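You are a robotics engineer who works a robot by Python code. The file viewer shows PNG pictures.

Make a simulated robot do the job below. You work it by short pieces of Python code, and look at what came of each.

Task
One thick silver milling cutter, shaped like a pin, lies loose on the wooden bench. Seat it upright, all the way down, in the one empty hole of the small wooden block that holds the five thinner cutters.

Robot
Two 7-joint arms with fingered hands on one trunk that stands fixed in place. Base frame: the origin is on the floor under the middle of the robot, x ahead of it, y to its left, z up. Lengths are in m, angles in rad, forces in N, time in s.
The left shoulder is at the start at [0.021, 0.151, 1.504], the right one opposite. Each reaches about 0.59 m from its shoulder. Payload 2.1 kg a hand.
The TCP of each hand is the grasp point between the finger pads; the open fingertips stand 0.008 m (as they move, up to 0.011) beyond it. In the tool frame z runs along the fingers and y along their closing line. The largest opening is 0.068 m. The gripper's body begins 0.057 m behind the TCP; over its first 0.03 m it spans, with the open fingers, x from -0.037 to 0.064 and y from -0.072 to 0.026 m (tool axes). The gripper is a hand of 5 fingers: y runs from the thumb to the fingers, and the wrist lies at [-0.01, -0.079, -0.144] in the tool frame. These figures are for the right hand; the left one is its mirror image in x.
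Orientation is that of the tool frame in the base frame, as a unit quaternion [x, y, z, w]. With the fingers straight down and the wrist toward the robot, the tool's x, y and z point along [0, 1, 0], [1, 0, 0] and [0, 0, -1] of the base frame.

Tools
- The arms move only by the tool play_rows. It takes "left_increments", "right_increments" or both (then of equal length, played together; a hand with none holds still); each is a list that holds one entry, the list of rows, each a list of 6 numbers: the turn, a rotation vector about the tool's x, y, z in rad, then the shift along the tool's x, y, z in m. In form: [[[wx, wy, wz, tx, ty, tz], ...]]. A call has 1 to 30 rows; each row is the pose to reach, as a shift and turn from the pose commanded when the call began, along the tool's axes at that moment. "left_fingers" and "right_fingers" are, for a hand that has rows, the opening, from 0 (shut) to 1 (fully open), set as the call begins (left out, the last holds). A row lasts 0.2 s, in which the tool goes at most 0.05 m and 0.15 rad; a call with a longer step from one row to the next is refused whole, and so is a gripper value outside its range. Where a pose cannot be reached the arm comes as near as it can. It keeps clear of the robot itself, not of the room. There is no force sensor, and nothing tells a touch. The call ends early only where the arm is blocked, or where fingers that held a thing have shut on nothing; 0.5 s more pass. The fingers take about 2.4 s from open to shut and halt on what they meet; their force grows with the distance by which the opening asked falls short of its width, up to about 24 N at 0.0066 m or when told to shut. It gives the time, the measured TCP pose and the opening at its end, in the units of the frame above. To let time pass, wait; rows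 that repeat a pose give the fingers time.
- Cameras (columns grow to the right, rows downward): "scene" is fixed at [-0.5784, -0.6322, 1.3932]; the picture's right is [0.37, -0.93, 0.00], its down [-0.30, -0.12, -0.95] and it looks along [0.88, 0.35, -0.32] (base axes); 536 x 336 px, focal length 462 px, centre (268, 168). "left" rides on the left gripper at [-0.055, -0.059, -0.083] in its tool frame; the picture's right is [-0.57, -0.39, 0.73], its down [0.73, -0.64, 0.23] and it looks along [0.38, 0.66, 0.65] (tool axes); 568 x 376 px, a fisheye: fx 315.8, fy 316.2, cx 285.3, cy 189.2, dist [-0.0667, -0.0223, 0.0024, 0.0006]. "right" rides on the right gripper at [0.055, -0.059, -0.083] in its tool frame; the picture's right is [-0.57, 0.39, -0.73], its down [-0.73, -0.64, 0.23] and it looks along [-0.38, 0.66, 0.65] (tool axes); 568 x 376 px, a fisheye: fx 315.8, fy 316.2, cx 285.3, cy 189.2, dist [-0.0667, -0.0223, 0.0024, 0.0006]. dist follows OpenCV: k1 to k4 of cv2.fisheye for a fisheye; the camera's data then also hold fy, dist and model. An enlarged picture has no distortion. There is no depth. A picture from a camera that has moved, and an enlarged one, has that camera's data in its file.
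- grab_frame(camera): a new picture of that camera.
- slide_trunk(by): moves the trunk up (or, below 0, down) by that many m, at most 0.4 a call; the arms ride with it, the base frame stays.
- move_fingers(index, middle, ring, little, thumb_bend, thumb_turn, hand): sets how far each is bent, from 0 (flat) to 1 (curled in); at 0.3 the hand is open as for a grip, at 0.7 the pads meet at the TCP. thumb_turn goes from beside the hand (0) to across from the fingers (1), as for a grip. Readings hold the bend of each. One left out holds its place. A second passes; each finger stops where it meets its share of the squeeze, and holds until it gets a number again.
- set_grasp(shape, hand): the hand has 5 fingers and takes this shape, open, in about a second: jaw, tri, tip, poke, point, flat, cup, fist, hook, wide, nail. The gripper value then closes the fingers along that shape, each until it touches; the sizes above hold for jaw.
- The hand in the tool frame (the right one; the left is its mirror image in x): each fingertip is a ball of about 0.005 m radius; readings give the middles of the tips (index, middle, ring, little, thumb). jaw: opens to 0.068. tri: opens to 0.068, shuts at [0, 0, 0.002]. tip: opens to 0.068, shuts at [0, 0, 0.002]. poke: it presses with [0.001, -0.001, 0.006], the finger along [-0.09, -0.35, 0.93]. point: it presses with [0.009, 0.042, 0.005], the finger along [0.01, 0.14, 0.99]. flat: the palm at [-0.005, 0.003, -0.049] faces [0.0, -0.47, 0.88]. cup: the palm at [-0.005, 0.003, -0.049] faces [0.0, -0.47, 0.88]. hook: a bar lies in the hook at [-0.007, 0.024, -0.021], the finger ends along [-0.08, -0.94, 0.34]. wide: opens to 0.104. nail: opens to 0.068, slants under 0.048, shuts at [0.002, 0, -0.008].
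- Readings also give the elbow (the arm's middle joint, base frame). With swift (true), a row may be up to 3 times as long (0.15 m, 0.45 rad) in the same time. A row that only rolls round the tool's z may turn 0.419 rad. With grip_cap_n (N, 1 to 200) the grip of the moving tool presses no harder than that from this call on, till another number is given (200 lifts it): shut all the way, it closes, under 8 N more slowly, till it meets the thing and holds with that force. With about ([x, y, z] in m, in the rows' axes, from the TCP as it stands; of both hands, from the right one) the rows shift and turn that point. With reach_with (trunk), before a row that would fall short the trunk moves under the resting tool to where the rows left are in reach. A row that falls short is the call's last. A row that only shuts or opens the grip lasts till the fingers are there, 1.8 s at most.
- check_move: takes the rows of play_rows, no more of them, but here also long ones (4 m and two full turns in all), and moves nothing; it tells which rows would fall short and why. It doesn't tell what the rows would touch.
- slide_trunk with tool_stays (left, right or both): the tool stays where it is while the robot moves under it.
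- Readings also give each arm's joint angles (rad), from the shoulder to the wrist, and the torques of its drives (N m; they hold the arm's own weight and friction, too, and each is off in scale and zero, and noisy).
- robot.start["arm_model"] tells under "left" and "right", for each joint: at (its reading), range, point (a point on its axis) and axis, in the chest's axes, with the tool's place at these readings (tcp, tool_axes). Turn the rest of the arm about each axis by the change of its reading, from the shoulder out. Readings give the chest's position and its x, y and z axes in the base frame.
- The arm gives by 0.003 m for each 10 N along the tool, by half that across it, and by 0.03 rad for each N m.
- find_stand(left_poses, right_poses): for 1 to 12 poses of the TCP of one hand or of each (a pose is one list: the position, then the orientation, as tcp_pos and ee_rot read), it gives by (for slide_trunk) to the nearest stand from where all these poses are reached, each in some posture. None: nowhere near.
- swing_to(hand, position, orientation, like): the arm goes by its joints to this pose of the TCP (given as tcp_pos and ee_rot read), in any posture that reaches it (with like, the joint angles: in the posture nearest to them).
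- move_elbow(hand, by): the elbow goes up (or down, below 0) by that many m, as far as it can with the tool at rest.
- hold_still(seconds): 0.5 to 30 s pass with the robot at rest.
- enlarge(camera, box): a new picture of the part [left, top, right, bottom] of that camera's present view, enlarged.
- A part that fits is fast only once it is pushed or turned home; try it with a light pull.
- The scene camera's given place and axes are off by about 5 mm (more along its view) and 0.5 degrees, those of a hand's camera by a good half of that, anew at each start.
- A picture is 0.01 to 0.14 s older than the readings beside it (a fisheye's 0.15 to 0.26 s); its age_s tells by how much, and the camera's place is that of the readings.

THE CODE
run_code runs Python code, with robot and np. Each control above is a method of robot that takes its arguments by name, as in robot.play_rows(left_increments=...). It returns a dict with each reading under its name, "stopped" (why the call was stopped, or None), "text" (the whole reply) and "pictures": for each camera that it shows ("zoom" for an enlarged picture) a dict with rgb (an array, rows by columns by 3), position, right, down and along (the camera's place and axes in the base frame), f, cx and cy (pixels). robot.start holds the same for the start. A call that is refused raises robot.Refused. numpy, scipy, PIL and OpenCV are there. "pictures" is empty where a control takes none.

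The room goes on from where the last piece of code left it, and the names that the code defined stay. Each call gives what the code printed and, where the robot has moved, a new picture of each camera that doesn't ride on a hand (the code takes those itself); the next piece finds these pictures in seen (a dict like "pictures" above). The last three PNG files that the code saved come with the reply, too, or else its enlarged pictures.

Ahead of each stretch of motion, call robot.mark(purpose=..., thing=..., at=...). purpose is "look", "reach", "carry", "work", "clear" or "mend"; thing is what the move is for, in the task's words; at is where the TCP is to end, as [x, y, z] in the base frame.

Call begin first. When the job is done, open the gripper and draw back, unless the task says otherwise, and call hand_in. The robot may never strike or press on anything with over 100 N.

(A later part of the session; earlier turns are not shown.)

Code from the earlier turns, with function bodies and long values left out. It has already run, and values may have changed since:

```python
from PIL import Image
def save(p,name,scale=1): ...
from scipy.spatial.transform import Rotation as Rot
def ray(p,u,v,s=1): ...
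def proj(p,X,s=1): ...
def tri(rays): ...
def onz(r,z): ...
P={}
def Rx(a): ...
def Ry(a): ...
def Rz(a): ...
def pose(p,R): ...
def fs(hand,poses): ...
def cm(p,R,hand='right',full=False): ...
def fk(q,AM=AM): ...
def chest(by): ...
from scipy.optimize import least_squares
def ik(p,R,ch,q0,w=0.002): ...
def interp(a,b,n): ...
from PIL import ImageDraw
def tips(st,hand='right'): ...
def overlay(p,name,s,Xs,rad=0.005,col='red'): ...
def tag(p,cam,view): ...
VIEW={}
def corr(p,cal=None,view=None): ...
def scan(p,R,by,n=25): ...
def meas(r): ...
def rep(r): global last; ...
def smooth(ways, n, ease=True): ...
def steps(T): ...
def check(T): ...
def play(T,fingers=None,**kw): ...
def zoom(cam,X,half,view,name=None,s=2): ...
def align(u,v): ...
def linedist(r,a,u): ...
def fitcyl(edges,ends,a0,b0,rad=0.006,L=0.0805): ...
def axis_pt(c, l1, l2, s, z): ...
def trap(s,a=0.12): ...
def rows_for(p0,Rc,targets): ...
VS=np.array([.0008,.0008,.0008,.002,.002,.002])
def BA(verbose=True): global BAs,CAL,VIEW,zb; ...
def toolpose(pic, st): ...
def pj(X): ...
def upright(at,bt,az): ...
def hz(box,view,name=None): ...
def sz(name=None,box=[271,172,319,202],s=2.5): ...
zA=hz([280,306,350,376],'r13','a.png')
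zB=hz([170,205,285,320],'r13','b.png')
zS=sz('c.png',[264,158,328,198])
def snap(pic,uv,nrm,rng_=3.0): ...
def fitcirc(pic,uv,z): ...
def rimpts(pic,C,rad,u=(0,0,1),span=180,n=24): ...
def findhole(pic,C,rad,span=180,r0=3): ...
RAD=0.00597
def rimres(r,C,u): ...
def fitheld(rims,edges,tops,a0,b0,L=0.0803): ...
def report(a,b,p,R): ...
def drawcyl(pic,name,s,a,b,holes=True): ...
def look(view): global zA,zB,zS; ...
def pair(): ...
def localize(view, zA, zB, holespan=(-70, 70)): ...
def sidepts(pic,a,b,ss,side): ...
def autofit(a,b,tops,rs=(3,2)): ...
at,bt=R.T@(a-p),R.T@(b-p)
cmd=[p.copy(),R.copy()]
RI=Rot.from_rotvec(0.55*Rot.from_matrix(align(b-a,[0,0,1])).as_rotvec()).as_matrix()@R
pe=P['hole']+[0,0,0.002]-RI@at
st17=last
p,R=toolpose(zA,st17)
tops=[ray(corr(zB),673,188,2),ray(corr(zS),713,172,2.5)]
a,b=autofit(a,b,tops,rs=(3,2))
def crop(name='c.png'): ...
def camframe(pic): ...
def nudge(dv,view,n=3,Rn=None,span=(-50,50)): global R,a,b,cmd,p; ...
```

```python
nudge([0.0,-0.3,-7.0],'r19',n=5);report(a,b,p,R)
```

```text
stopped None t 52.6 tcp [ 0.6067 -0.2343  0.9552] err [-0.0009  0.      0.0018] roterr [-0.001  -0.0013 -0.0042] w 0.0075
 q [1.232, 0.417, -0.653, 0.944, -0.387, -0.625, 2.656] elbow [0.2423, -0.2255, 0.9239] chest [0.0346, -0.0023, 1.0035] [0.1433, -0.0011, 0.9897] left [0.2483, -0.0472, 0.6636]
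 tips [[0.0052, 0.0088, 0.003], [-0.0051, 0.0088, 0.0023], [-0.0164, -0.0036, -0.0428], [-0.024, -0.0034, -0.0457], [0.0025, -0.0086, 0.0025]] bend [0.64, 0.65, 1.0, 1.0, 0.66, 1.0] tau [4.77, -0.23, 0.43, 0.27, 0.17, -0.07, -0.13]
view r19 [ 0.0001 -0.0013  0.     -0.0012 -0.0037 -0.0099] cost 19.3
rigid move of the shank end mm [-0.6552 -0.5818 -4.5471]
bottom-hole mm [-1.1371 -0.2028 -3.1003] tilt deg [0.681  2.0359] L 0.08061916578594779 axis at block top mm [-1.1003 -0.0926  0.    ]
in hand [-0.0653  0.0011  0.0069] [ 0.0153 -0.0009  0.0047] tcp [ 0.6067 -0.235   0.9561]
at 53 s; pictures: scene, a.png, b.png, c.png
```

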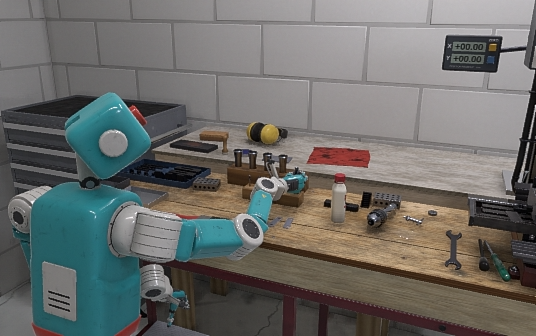

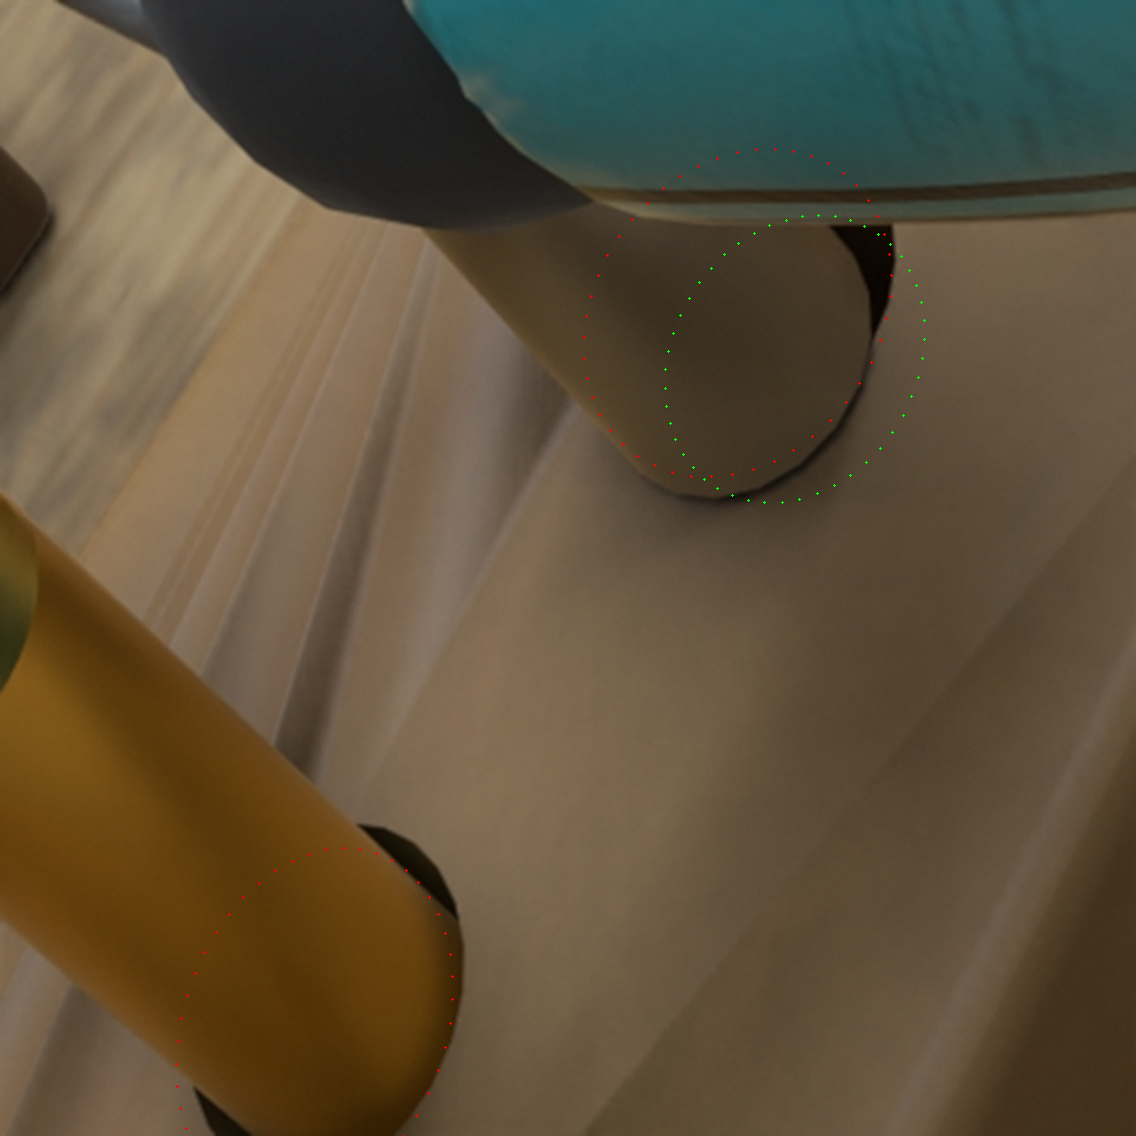

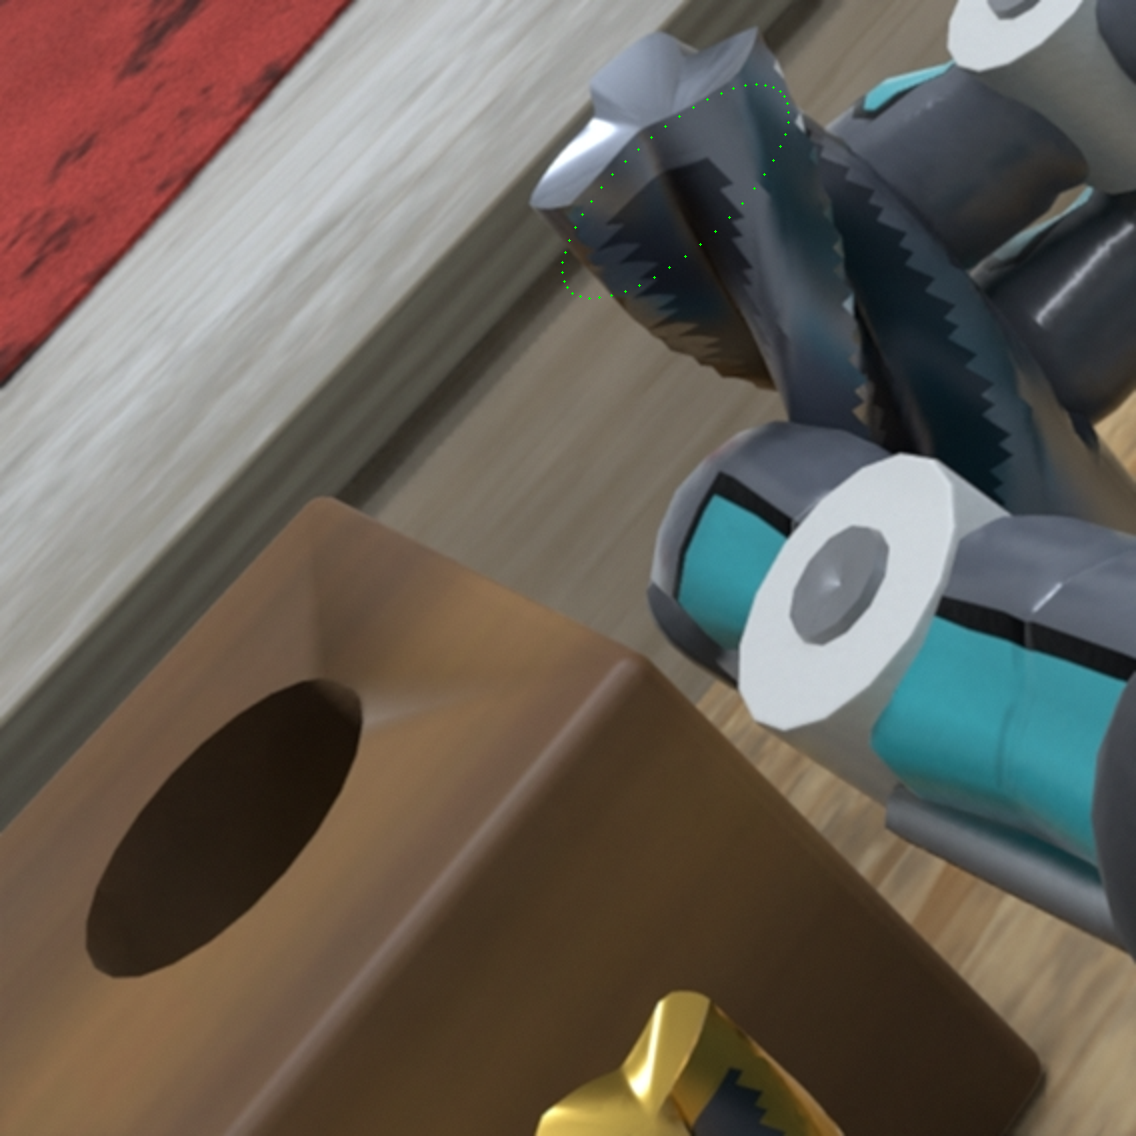

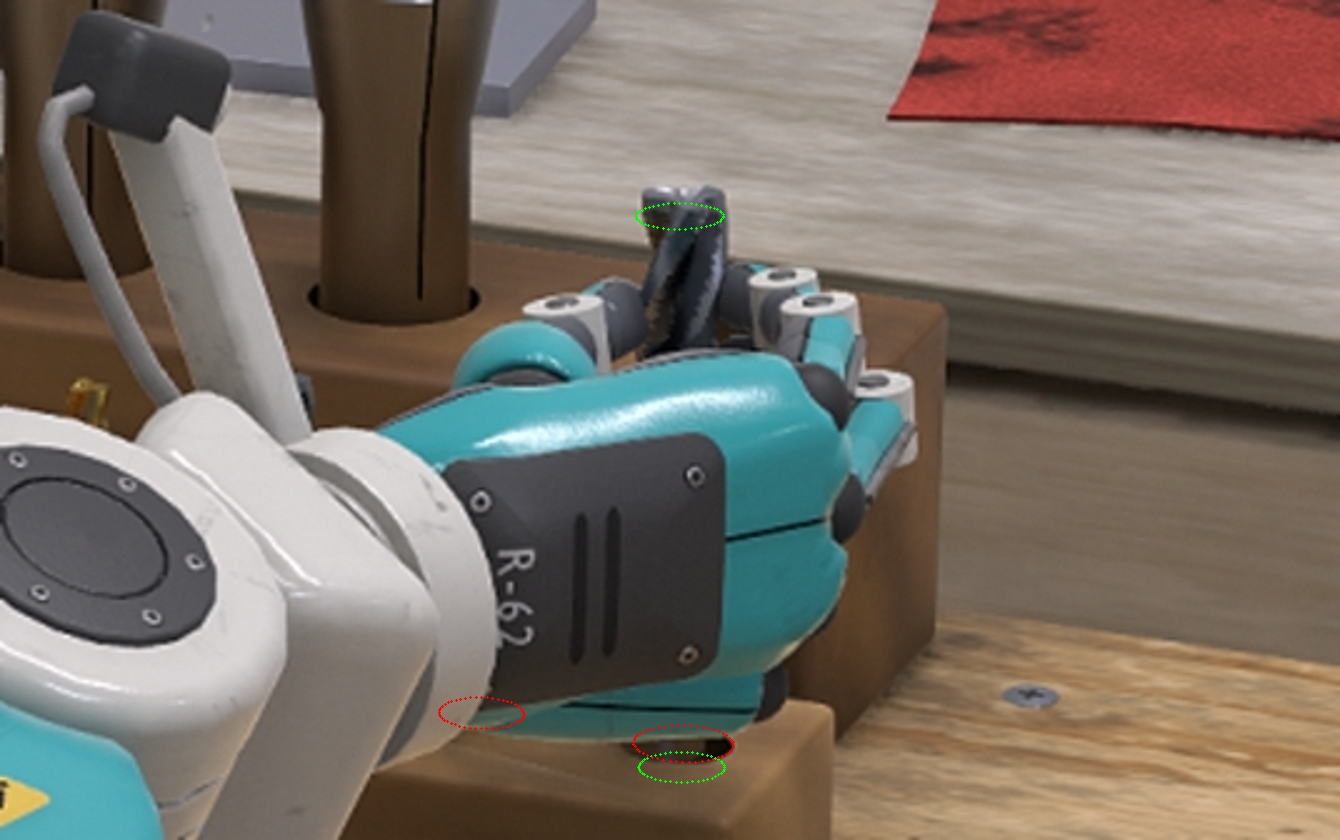

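```python
def localize2(view,marks,x0=None,rs=(16,6,2.5)):
    VIEW[view]=np.zeros(6) if x0 is None else x0
    for r_ in rs:
        Q=[]
        for pic,key,rad,span,sg,k in marks:
            uv,n=rimpts(pic,P[key],rad,span=180,n=73);ang=np.linspace(-180,180,73);m=(ang>=span[0])&(ang<=span[1])&(uv>8).all(1)&(uv<560).all(1)
            Q.append(snap(pic,uv[m],n[m],r_*k))
        def f(x):
            res=[]
            for (pic,key,rad,span,sg,k),q in zip(marks,Q):
                c=corr(pic,view={view:x});res+=[(np.linalg.norm(onz(ray(c,*w),P[key][2])-P[key])-rad)/sg for w in q]
            return np.r_[res,x/VS]
        s=least_squares(f,VIEW[view],x_scale=0.001,loss='soft_l1');VIEW[view]=s.x
    print('view',view,s.x,'cost',round(s.cost,1))
def loc(view): localize2(view,[(zA,'h5',0.00597,(-115,115),0.0001,1),(zB,'bighole',0.01313,(-180,180),0.0007,0.6)])
loc('r19');st19=last;p,R=toolpose(zA,last)
print(p,corr(zA)['position'])
f_=findhole(zA,fitcirc(zA,np.array([(660,485),(720,497),(800,463),(850,410),(870,340),(860,270)])/2,P['hole'][2])[0],RAD,span=75)
a=f_[0];print((a-P['hole'])*1e3,f_[1:3])
b=tri([ray(corr(zB),650,108,2),ray(corr(zS),685,193,2.5)]);print(b);b=b[0];report(a,b,p,R)
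drawcyl(zA,'a.png',2,a,b)
```

```text
view r19 [ 0.0001 -0.0004 -0.0001 -0.0004 -0.001  -0.001 ] cost 1.3
[ 0.6066 -0.2345  0.9555] [ 0.5106 -0.2018  1.0163]
[-1.4129  2.3798  0.    ] (np.float64(0.0060352232219573945), np.float64(0.08167579842351146))
(array([ 0.6108, -0.2334,  0.9746]), array([0.0004, 0.0004]))
bottom-hole mm [-1.4129  2.3798  0.    ] tilt deg [ 0.2989 -0.4454] L 0.08093718852802315 axis at block top mm [-1.4129  2.3798  0.    ]
in hand [-0.0616 -0.0006  0.007 ] [0.0193 0.0001 0.0035] tcp [ 0.6066 -0.2345  0.9555]
at 53 s; pictures: a.png
```

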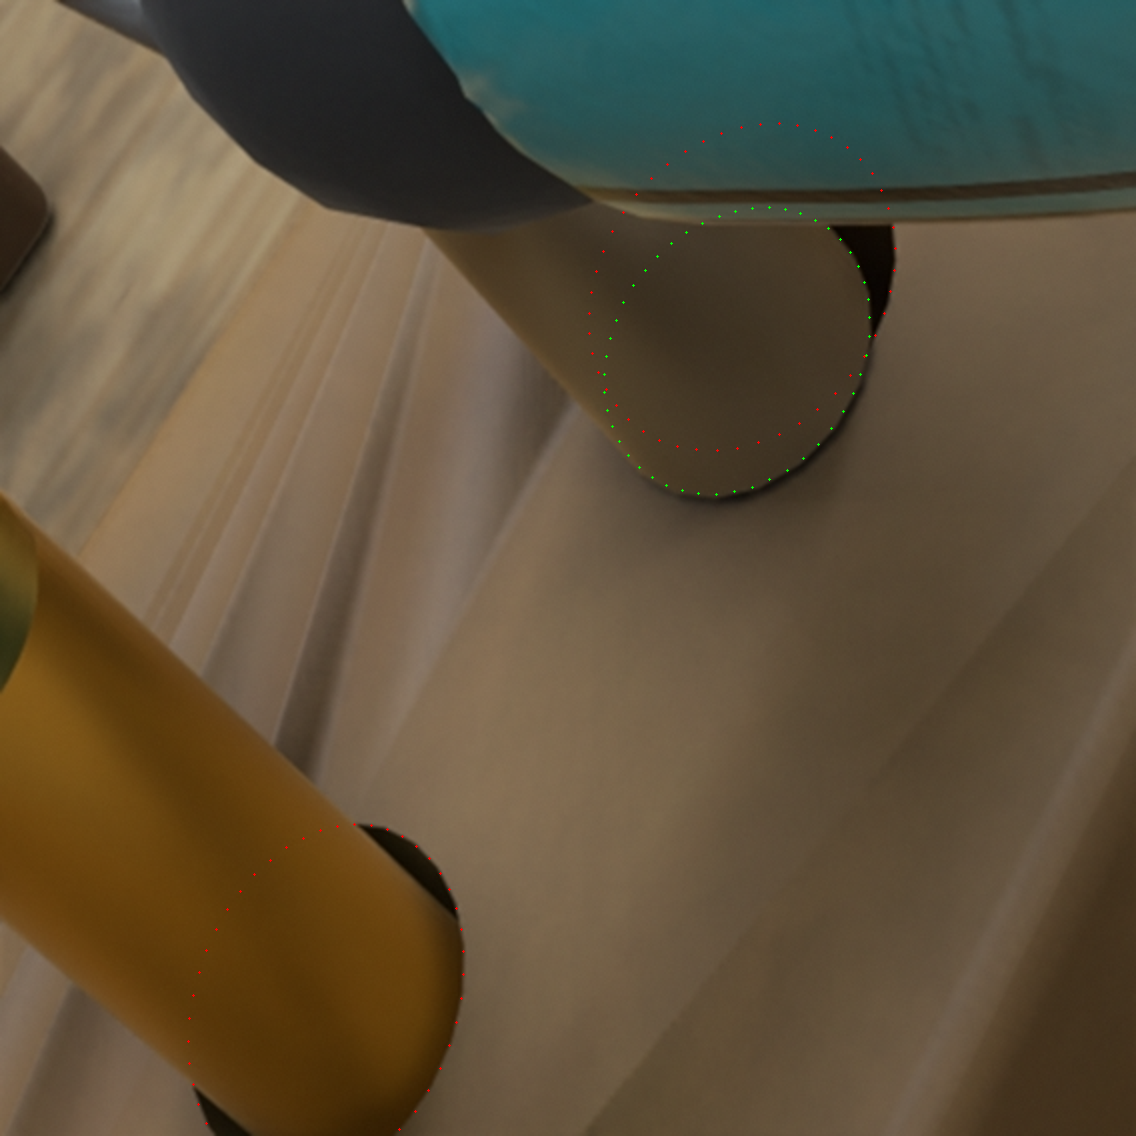

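```python
def nudge(dv,view,n=3,Rn=None,**kw):
    global cmd,a,b,p,R
    o0,A=camframe(zA);ac,bc=A.T@(a-o0),A.T@(b-o0);a0=a.copy()
    cmd=[p.copy(),R.copy()]
    play(smooth([(p+np.array(dv)*1e-3,R if Rn is None else Rn)],n),**kw)
    look(view);loc(view);p,R=toolpose(zA,last)
    o,A=camframe(zA);a,b=o+A@ac,o+A@bc
    print('rigid move of the shank end mm',(a-a0)*1e3,'camera',(o-o0)*1e3)
    drawcyl(zA,'a.png',2,a,b);drawcyl(zB,'b.png',2,a,b);drawcyl(zS,'c.png',2.5,a,b)
robot.mark(purpose='mend',thing='thick silver milling cutter (caught on the rim)',at=[float(x) for x in p+[0.001,-0.001,0.004]])
nudge([0.9,-1.3,4.5],'r20');report(a,b,p,R)
```

```text
stopped None t 53.6 tcp [ 0.6074 -0.2357  0.9591] err [-0.0001  0.0001 -0.0009] roterr [-0.001   0.0011 -0.0001] w 0.009
 q [1.239, 0.422, -0.651, 0.951, -0.363, -0.63, 2.635] elbow [0.2462, -0.2257, 0.924] chest [0.0355, -0.0015, 1.0041] [0.1445, -0.0013, 0.9895] left [0.2484, -0.0473, 0.6636]
 tips [[0.0045, 0.0075, 0.0021], [-0.0051, 0.0088, 0.0023], [-0.0164, -0.0036, -0.0428], [-0.024, -0.0034, -0.0457], [-0.002, -0.0097, 0.0006]] bend [0.66, 0.64, 1.0, 1.0, 0.65, 1.0] tau [6.87, 1.23, 1.42, 2.08, -0.23, 0.12, 0.0]
view r20 [ 0.0005  0.001  -0.0006 -0.0006  0.0004 -0.0001] cost 1.7
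rigid move of the shank end mm [ 0.8866 -1.3929  1.5464] camera [ 1.3719 -1.66    2.0173]
bottom-hole mm [-0.5263  0.9869  1.5464] tilt deg [ 0.5231 -0.5706] L 0.08094245644423968 axis at block top mm [-0.5405  1.0023  0.    ]
in hand [-0.0627  0.0005  0.0078] [0.0182 0.0014 0.0044] tcp [ 0.6066 -0.2351  0.9582]
at 54 s; pictures: scene, a.png, b.png, c.png
```

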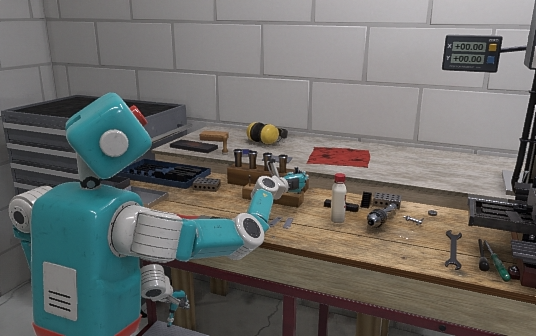

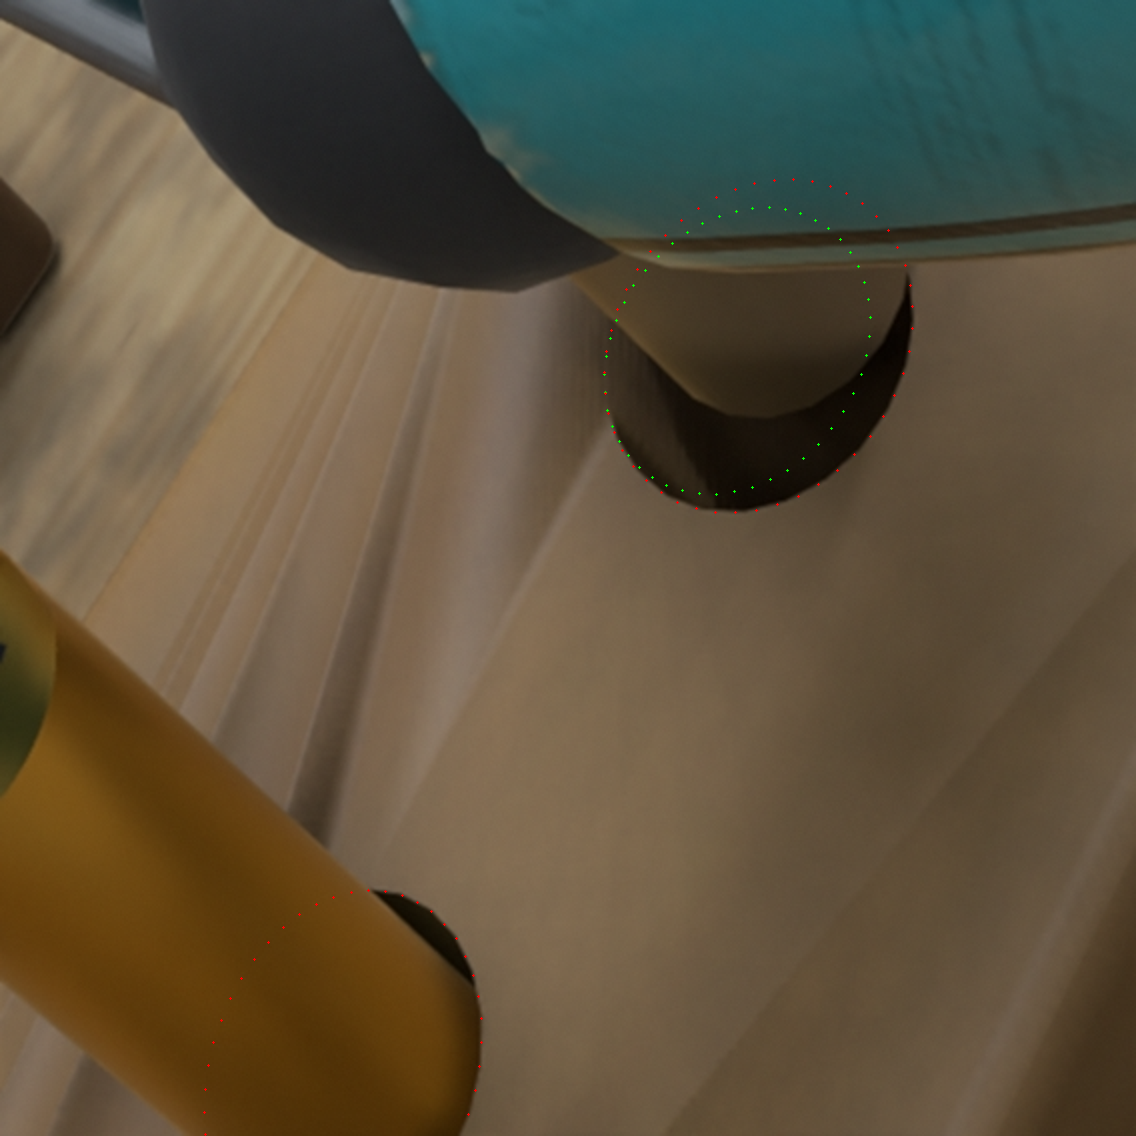

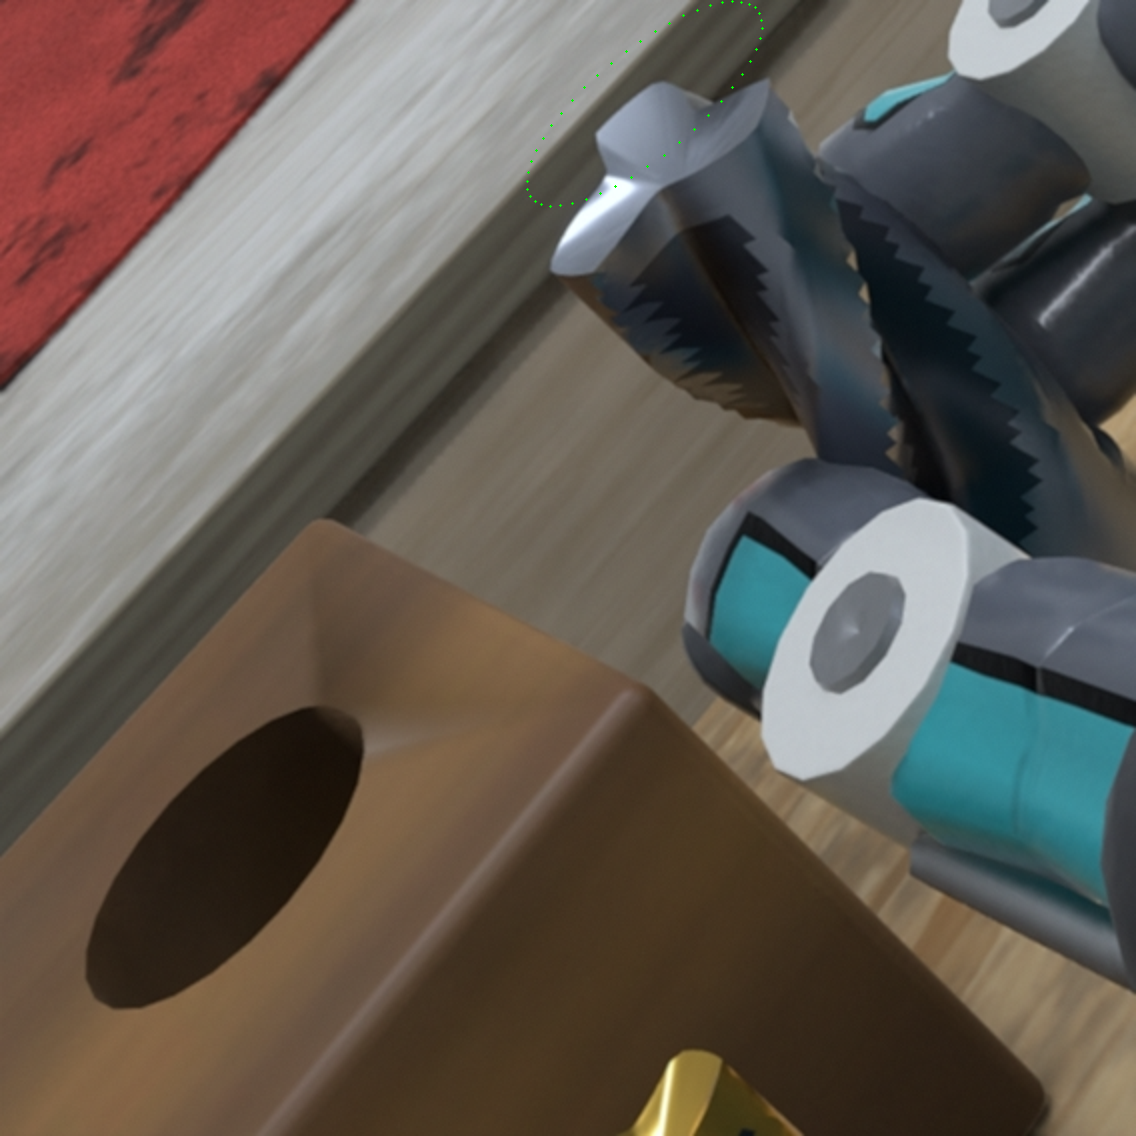

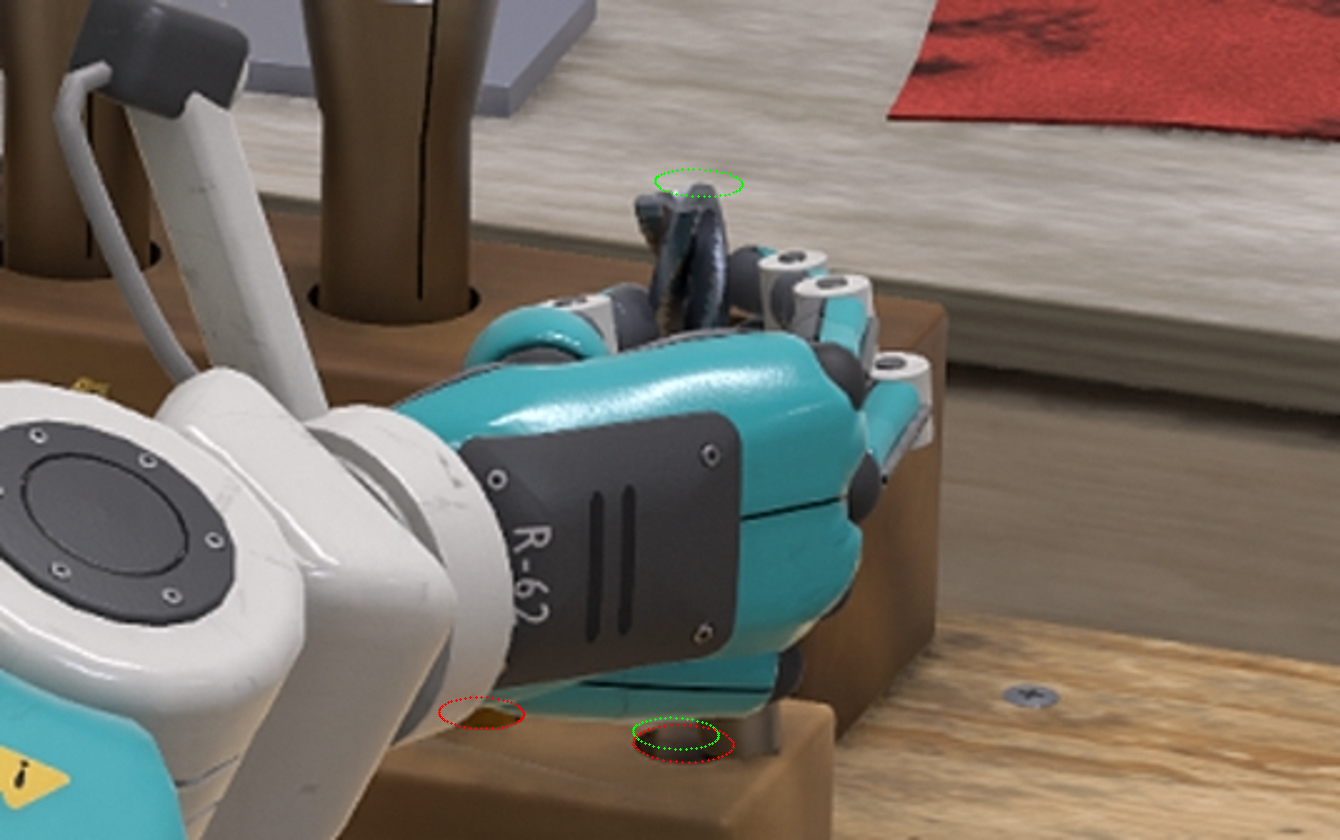

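```python
r=robot.hold_still(seconds=0.8);rep(r)
look('r21');loc('r21');p,R=toolpose(zA,last);print(corr(zA)['position'])
drawcyl(zA,'a.png',2,a,b);drawcyl(zB,'b.png',2,a,b);drawcyl(zS,'c.png',2.5,a,b)
```

```text
stopped None t 54.4 tcp [ 0.6073 -0.2357  0.9593] err [-0.0002  0.0001 -0.0007] roterr [-0.001   0.0011 -0.0001] w 0.0082
 q [1.239, 0.424, -0.651, 0.953, -0.365, -0.63, 2.635] elbow [0.2422, -0.2258, 0.9253] chest [0.0354, -0.0015, 1.0041] [0.1445, -0.0013, 0.9895] left [0.2484, -0.0472, 0.6636]
 tips [[0.0062, 0.0078, 0.0021], [-0.006, 0.0097, 0.0022], [-0.0164, -0.0036, -0.0428], [-0.024, -0.0034, -0.0457], [-0.0011, -0.0094, 0.001]] bend [0.66, 0.65, 1.0, 1.0, 0.65, 1.0] tau [7.32, 0.73, 1.43, 1.82, -0.21, 0.21, 0.0]
view r21 [ 0.0003  0.0002 -0.001  -0.0001 -0.0002  0.    ] cost 1.3
[ 0.5116 -0.2036  1.0193]
at 54 s; pictures: scene, a.png, b.png, c.png
```

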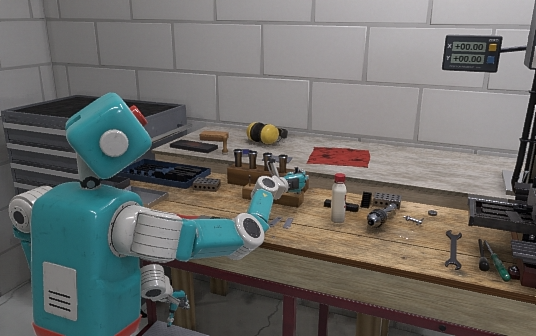

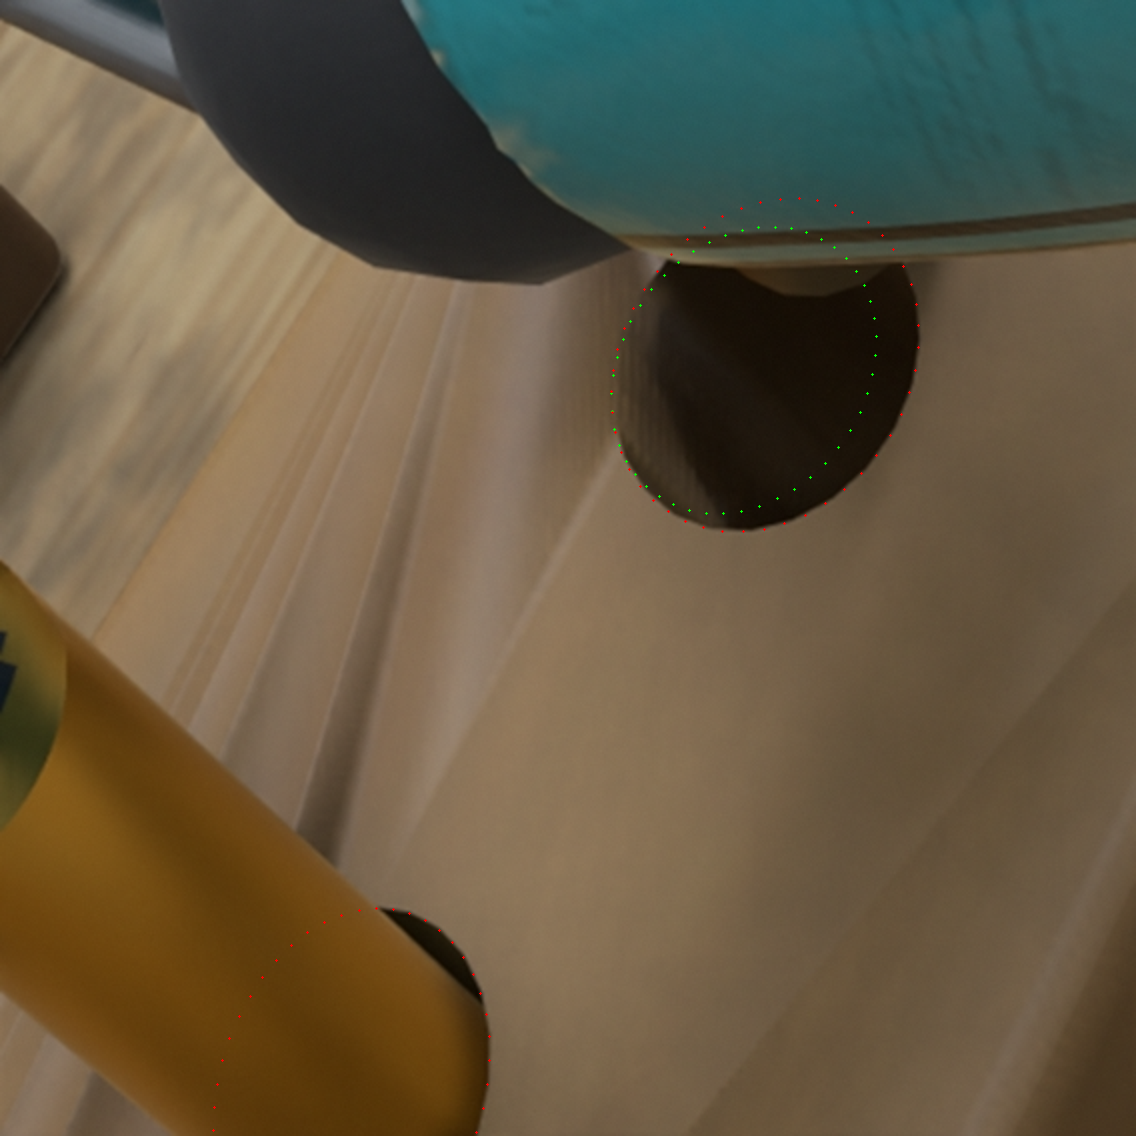

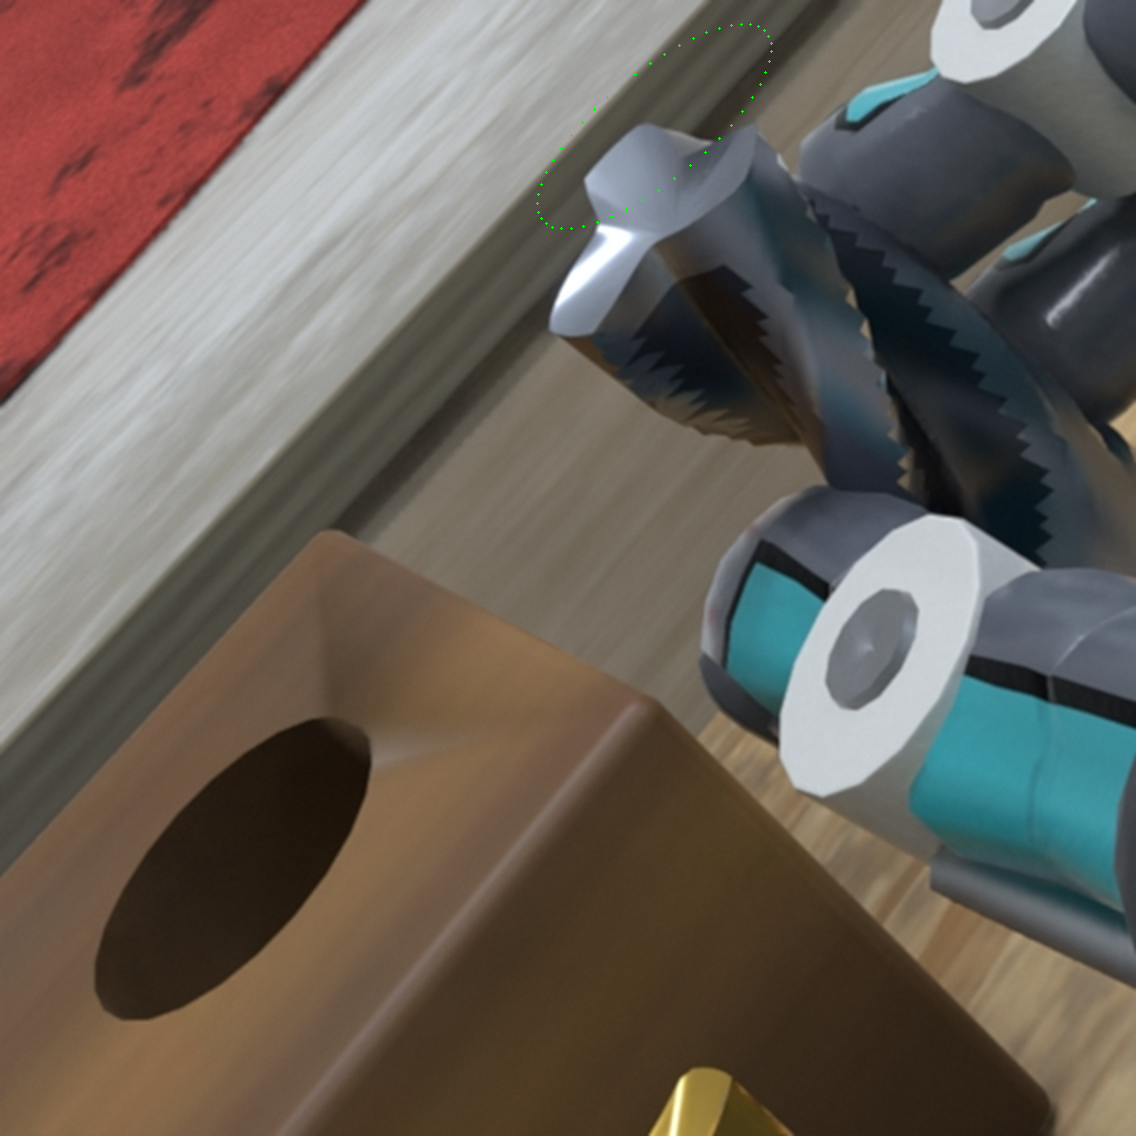

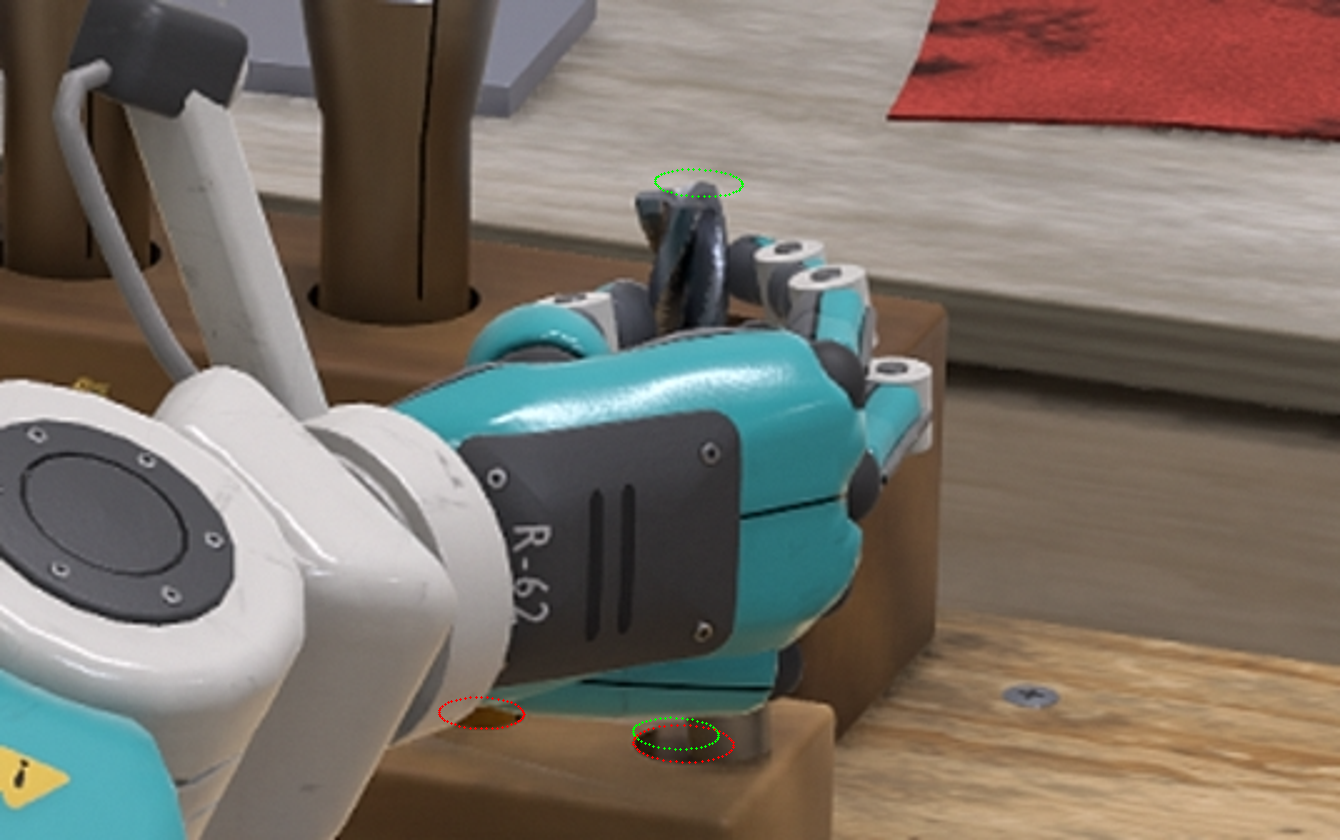

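```python
cA,cS=corr(zA),corr(zS)
tops=[ray(corr(zB),653,218,2),ray(cS,678,193,2.5)]
rims=[ray(cA,x,y,2) for x,y in [(752,280),(786,294),(828,296),(868,283),(892,266)]]+[ray(cS,x,y,2.5) for x,y in [(745,762),(762,757)]]
edges=[ray(cS,x,y,2.5) for x,y in [(769,715),(771,745)]]
a,b=fitheld(rims,edges,tops,P['hole']+[0,-0.006,0.001],P['hole']+[0,0,0.081],L=0.0808);report(a,b,p,R)
drawcyl(zA,'a.png',2,a,b);drawcyl(zB,'b.png',2,a,b);crop()
```

```text
res [-0.38 -0.65 -0.74 -0.73 -0.72  0.72  0.56 -1.23 -1.41  0.18  0.37  0.17  0.04 -0.29 -0.15 -0.19]
bottom-hole mm [ 0.4932 -7.8533  1.329 ] tilt deg [-1.0373  7.7029] L 0.0801558042283023 axis at block top mm [ 0.5175 -8.0336  0.    ]
in hand [-0.0642  0.0091  0.0065] [ 0.0152 -0.0016  0.0045] tcp [ 0.6063 -0.2353  0.9594]
at 54 s; pictures: a.png, b.png, c.png
```

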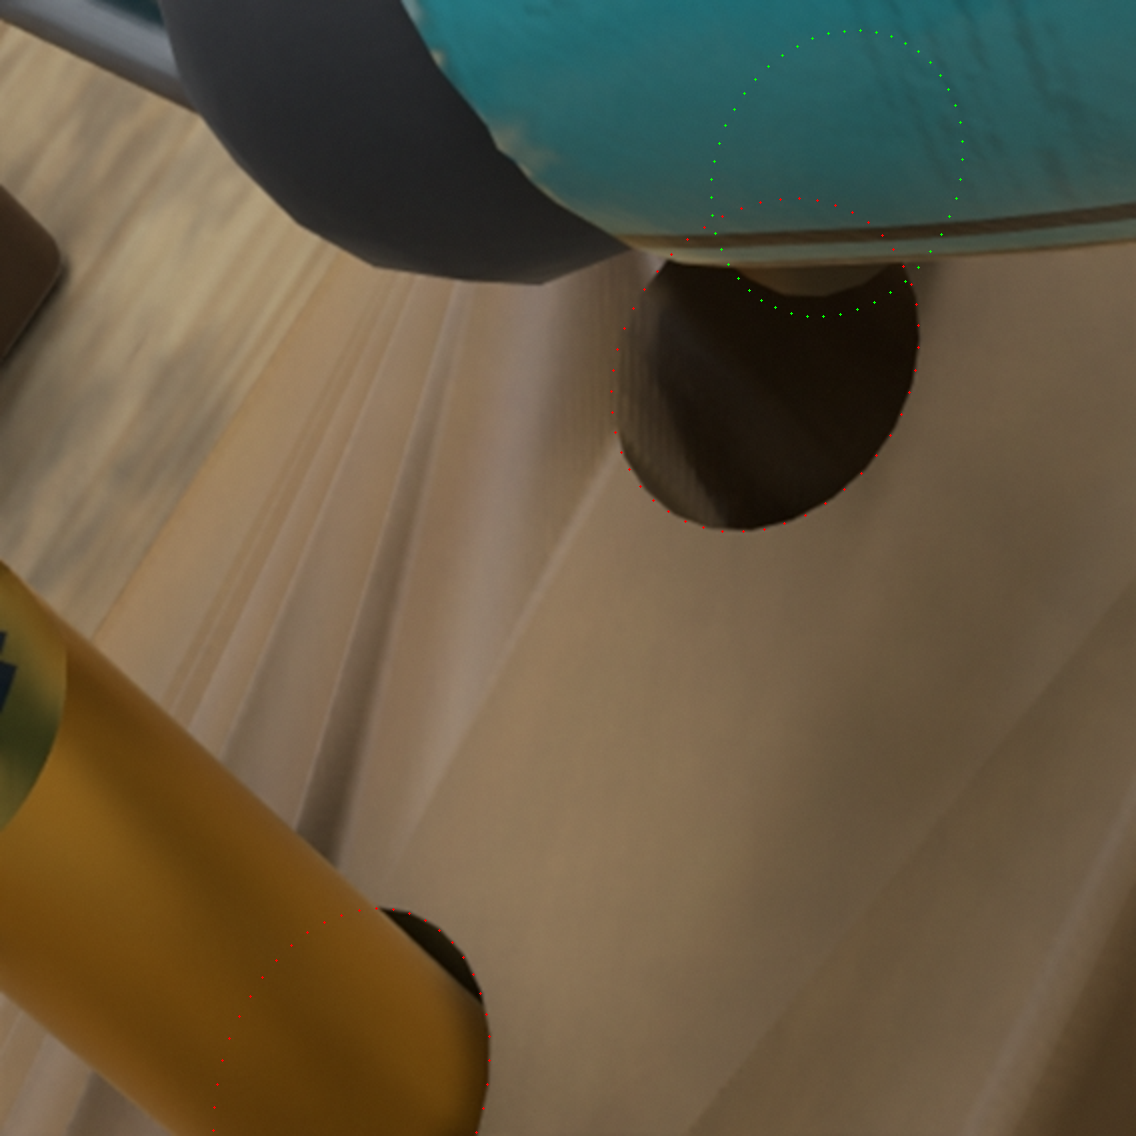

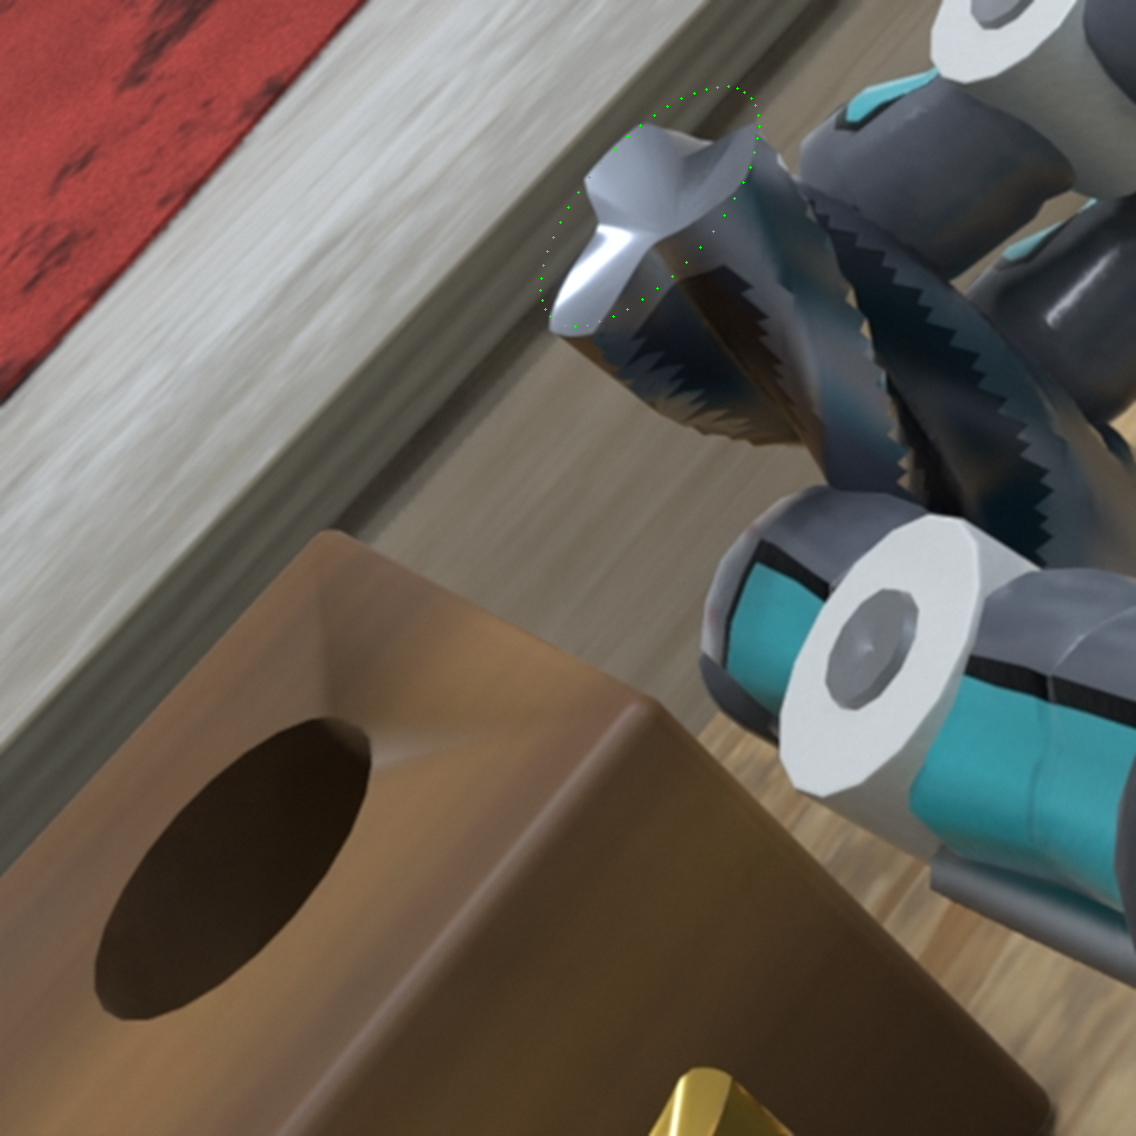

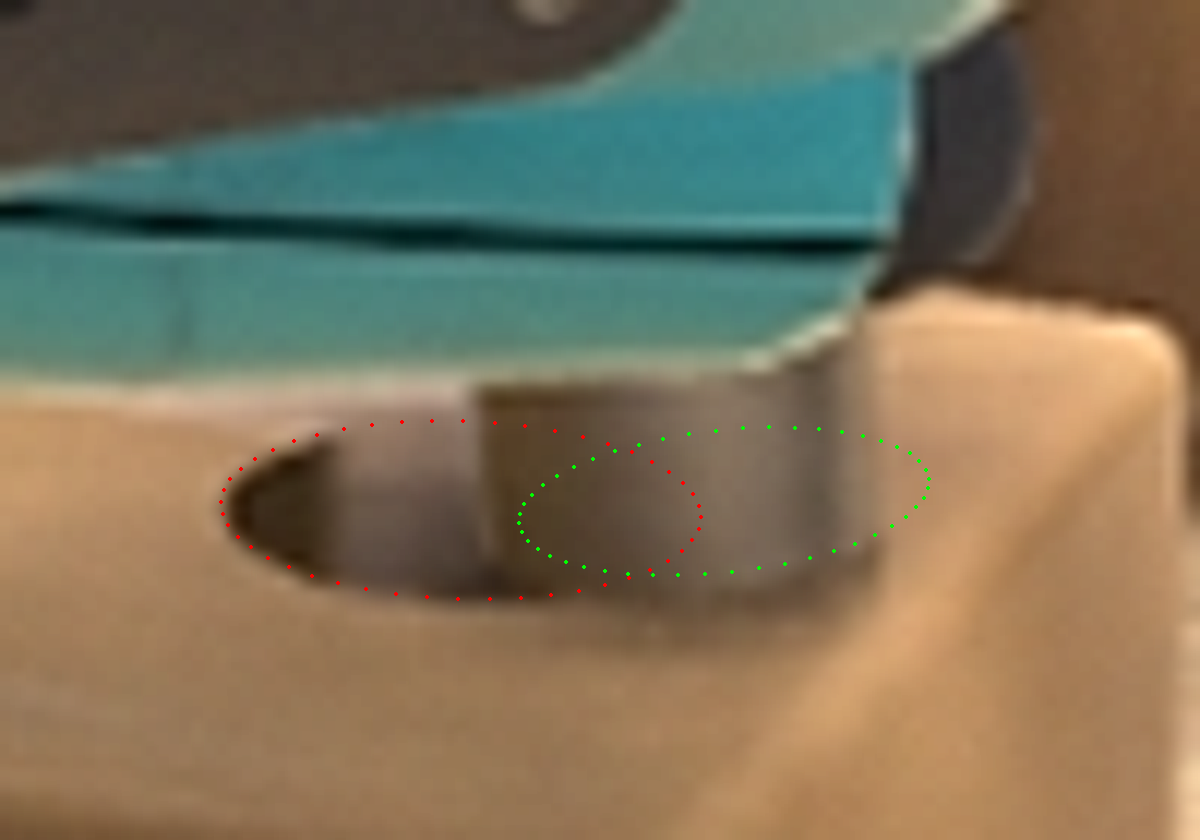

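```python
robot.mark(purpose='carry',thing='thick silver milling cutter',at=[0.607,-0.236,0.932])
def path(dvs,view,**kw):
    global cmd,a,b,p,R
    o0,A=camframe(zA);ac,bc=A.T@(a-o0),A.T@(b-o0);a0=a.copy()
    cmd=[p.copy(),R.copy()]
    play([(p+np.array(d)*1e-3,R) for d in dvs],**kw)
    look(view);loc(view);p,R=toolpose(zA,last)
    o,A=camframe(zA);a,b=o+A@ac,o+A@bc
    print('rigid move of the shank end mm',(a-a0)*1e3,'camera',(o-o0)*1e3)
    drawcyl(zA,'a.png',2,a,b);drawcyl(zB,'b.png',2,a,b);drawcyl(zS,'c.png',2.5,a,b)
path([(0,0.6,-0.5),(0,1.6,-0.9),(0,2.9,-1.1),(0,4.2,-1.2),(0,5.5,-1.3),(0,6.6,-1.4),(0,7.3,-1.5)],'r22')
```

```text
stopped None t 56.3 tcp [ 0.6077 -0.2286  0.9566] err [ 0.0014 -0.0006 -0.0013] roterr [-0.0001  0.0001 -0.0002] w 0.0067
 q [1.234, 0.407, -0.649, 0.955, -0.384, -0.642, 2.644] elbow [0.2462, -0.2222, 0.9232] chest [0.0355, -0.0015, 1.0041] [0.1445, -0.0013, 0.9895] left [0.2484, -0.0472, 0.6636]
 tips [[0.0062, 0.0078, 0.0021], [-0.006, 0.0097, 0.0022], [-0.0164, -0.0036, -0.0428], [-0.024, -0.0034, -0.0457], [-0.0011, -0.0094, 0.001]] bend [0.65, 0.65, 1.0, 1.0, 0.67, 1.0] tau [6.97, 1.14, 1.42, 1.99, -0.16, 0.15, -0.02]
view r22 [ 0.0005  0.0009  0.0015  0.0001  0.0044 -0.0007] cost 39.9
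rigid move of the shank end mm [ 2.1633  6.3042 -2.1489] camera [ 2.6441  6.7447 -1.8983]
at 56 s; pictures: scene, a.png, b.png, c.png
```

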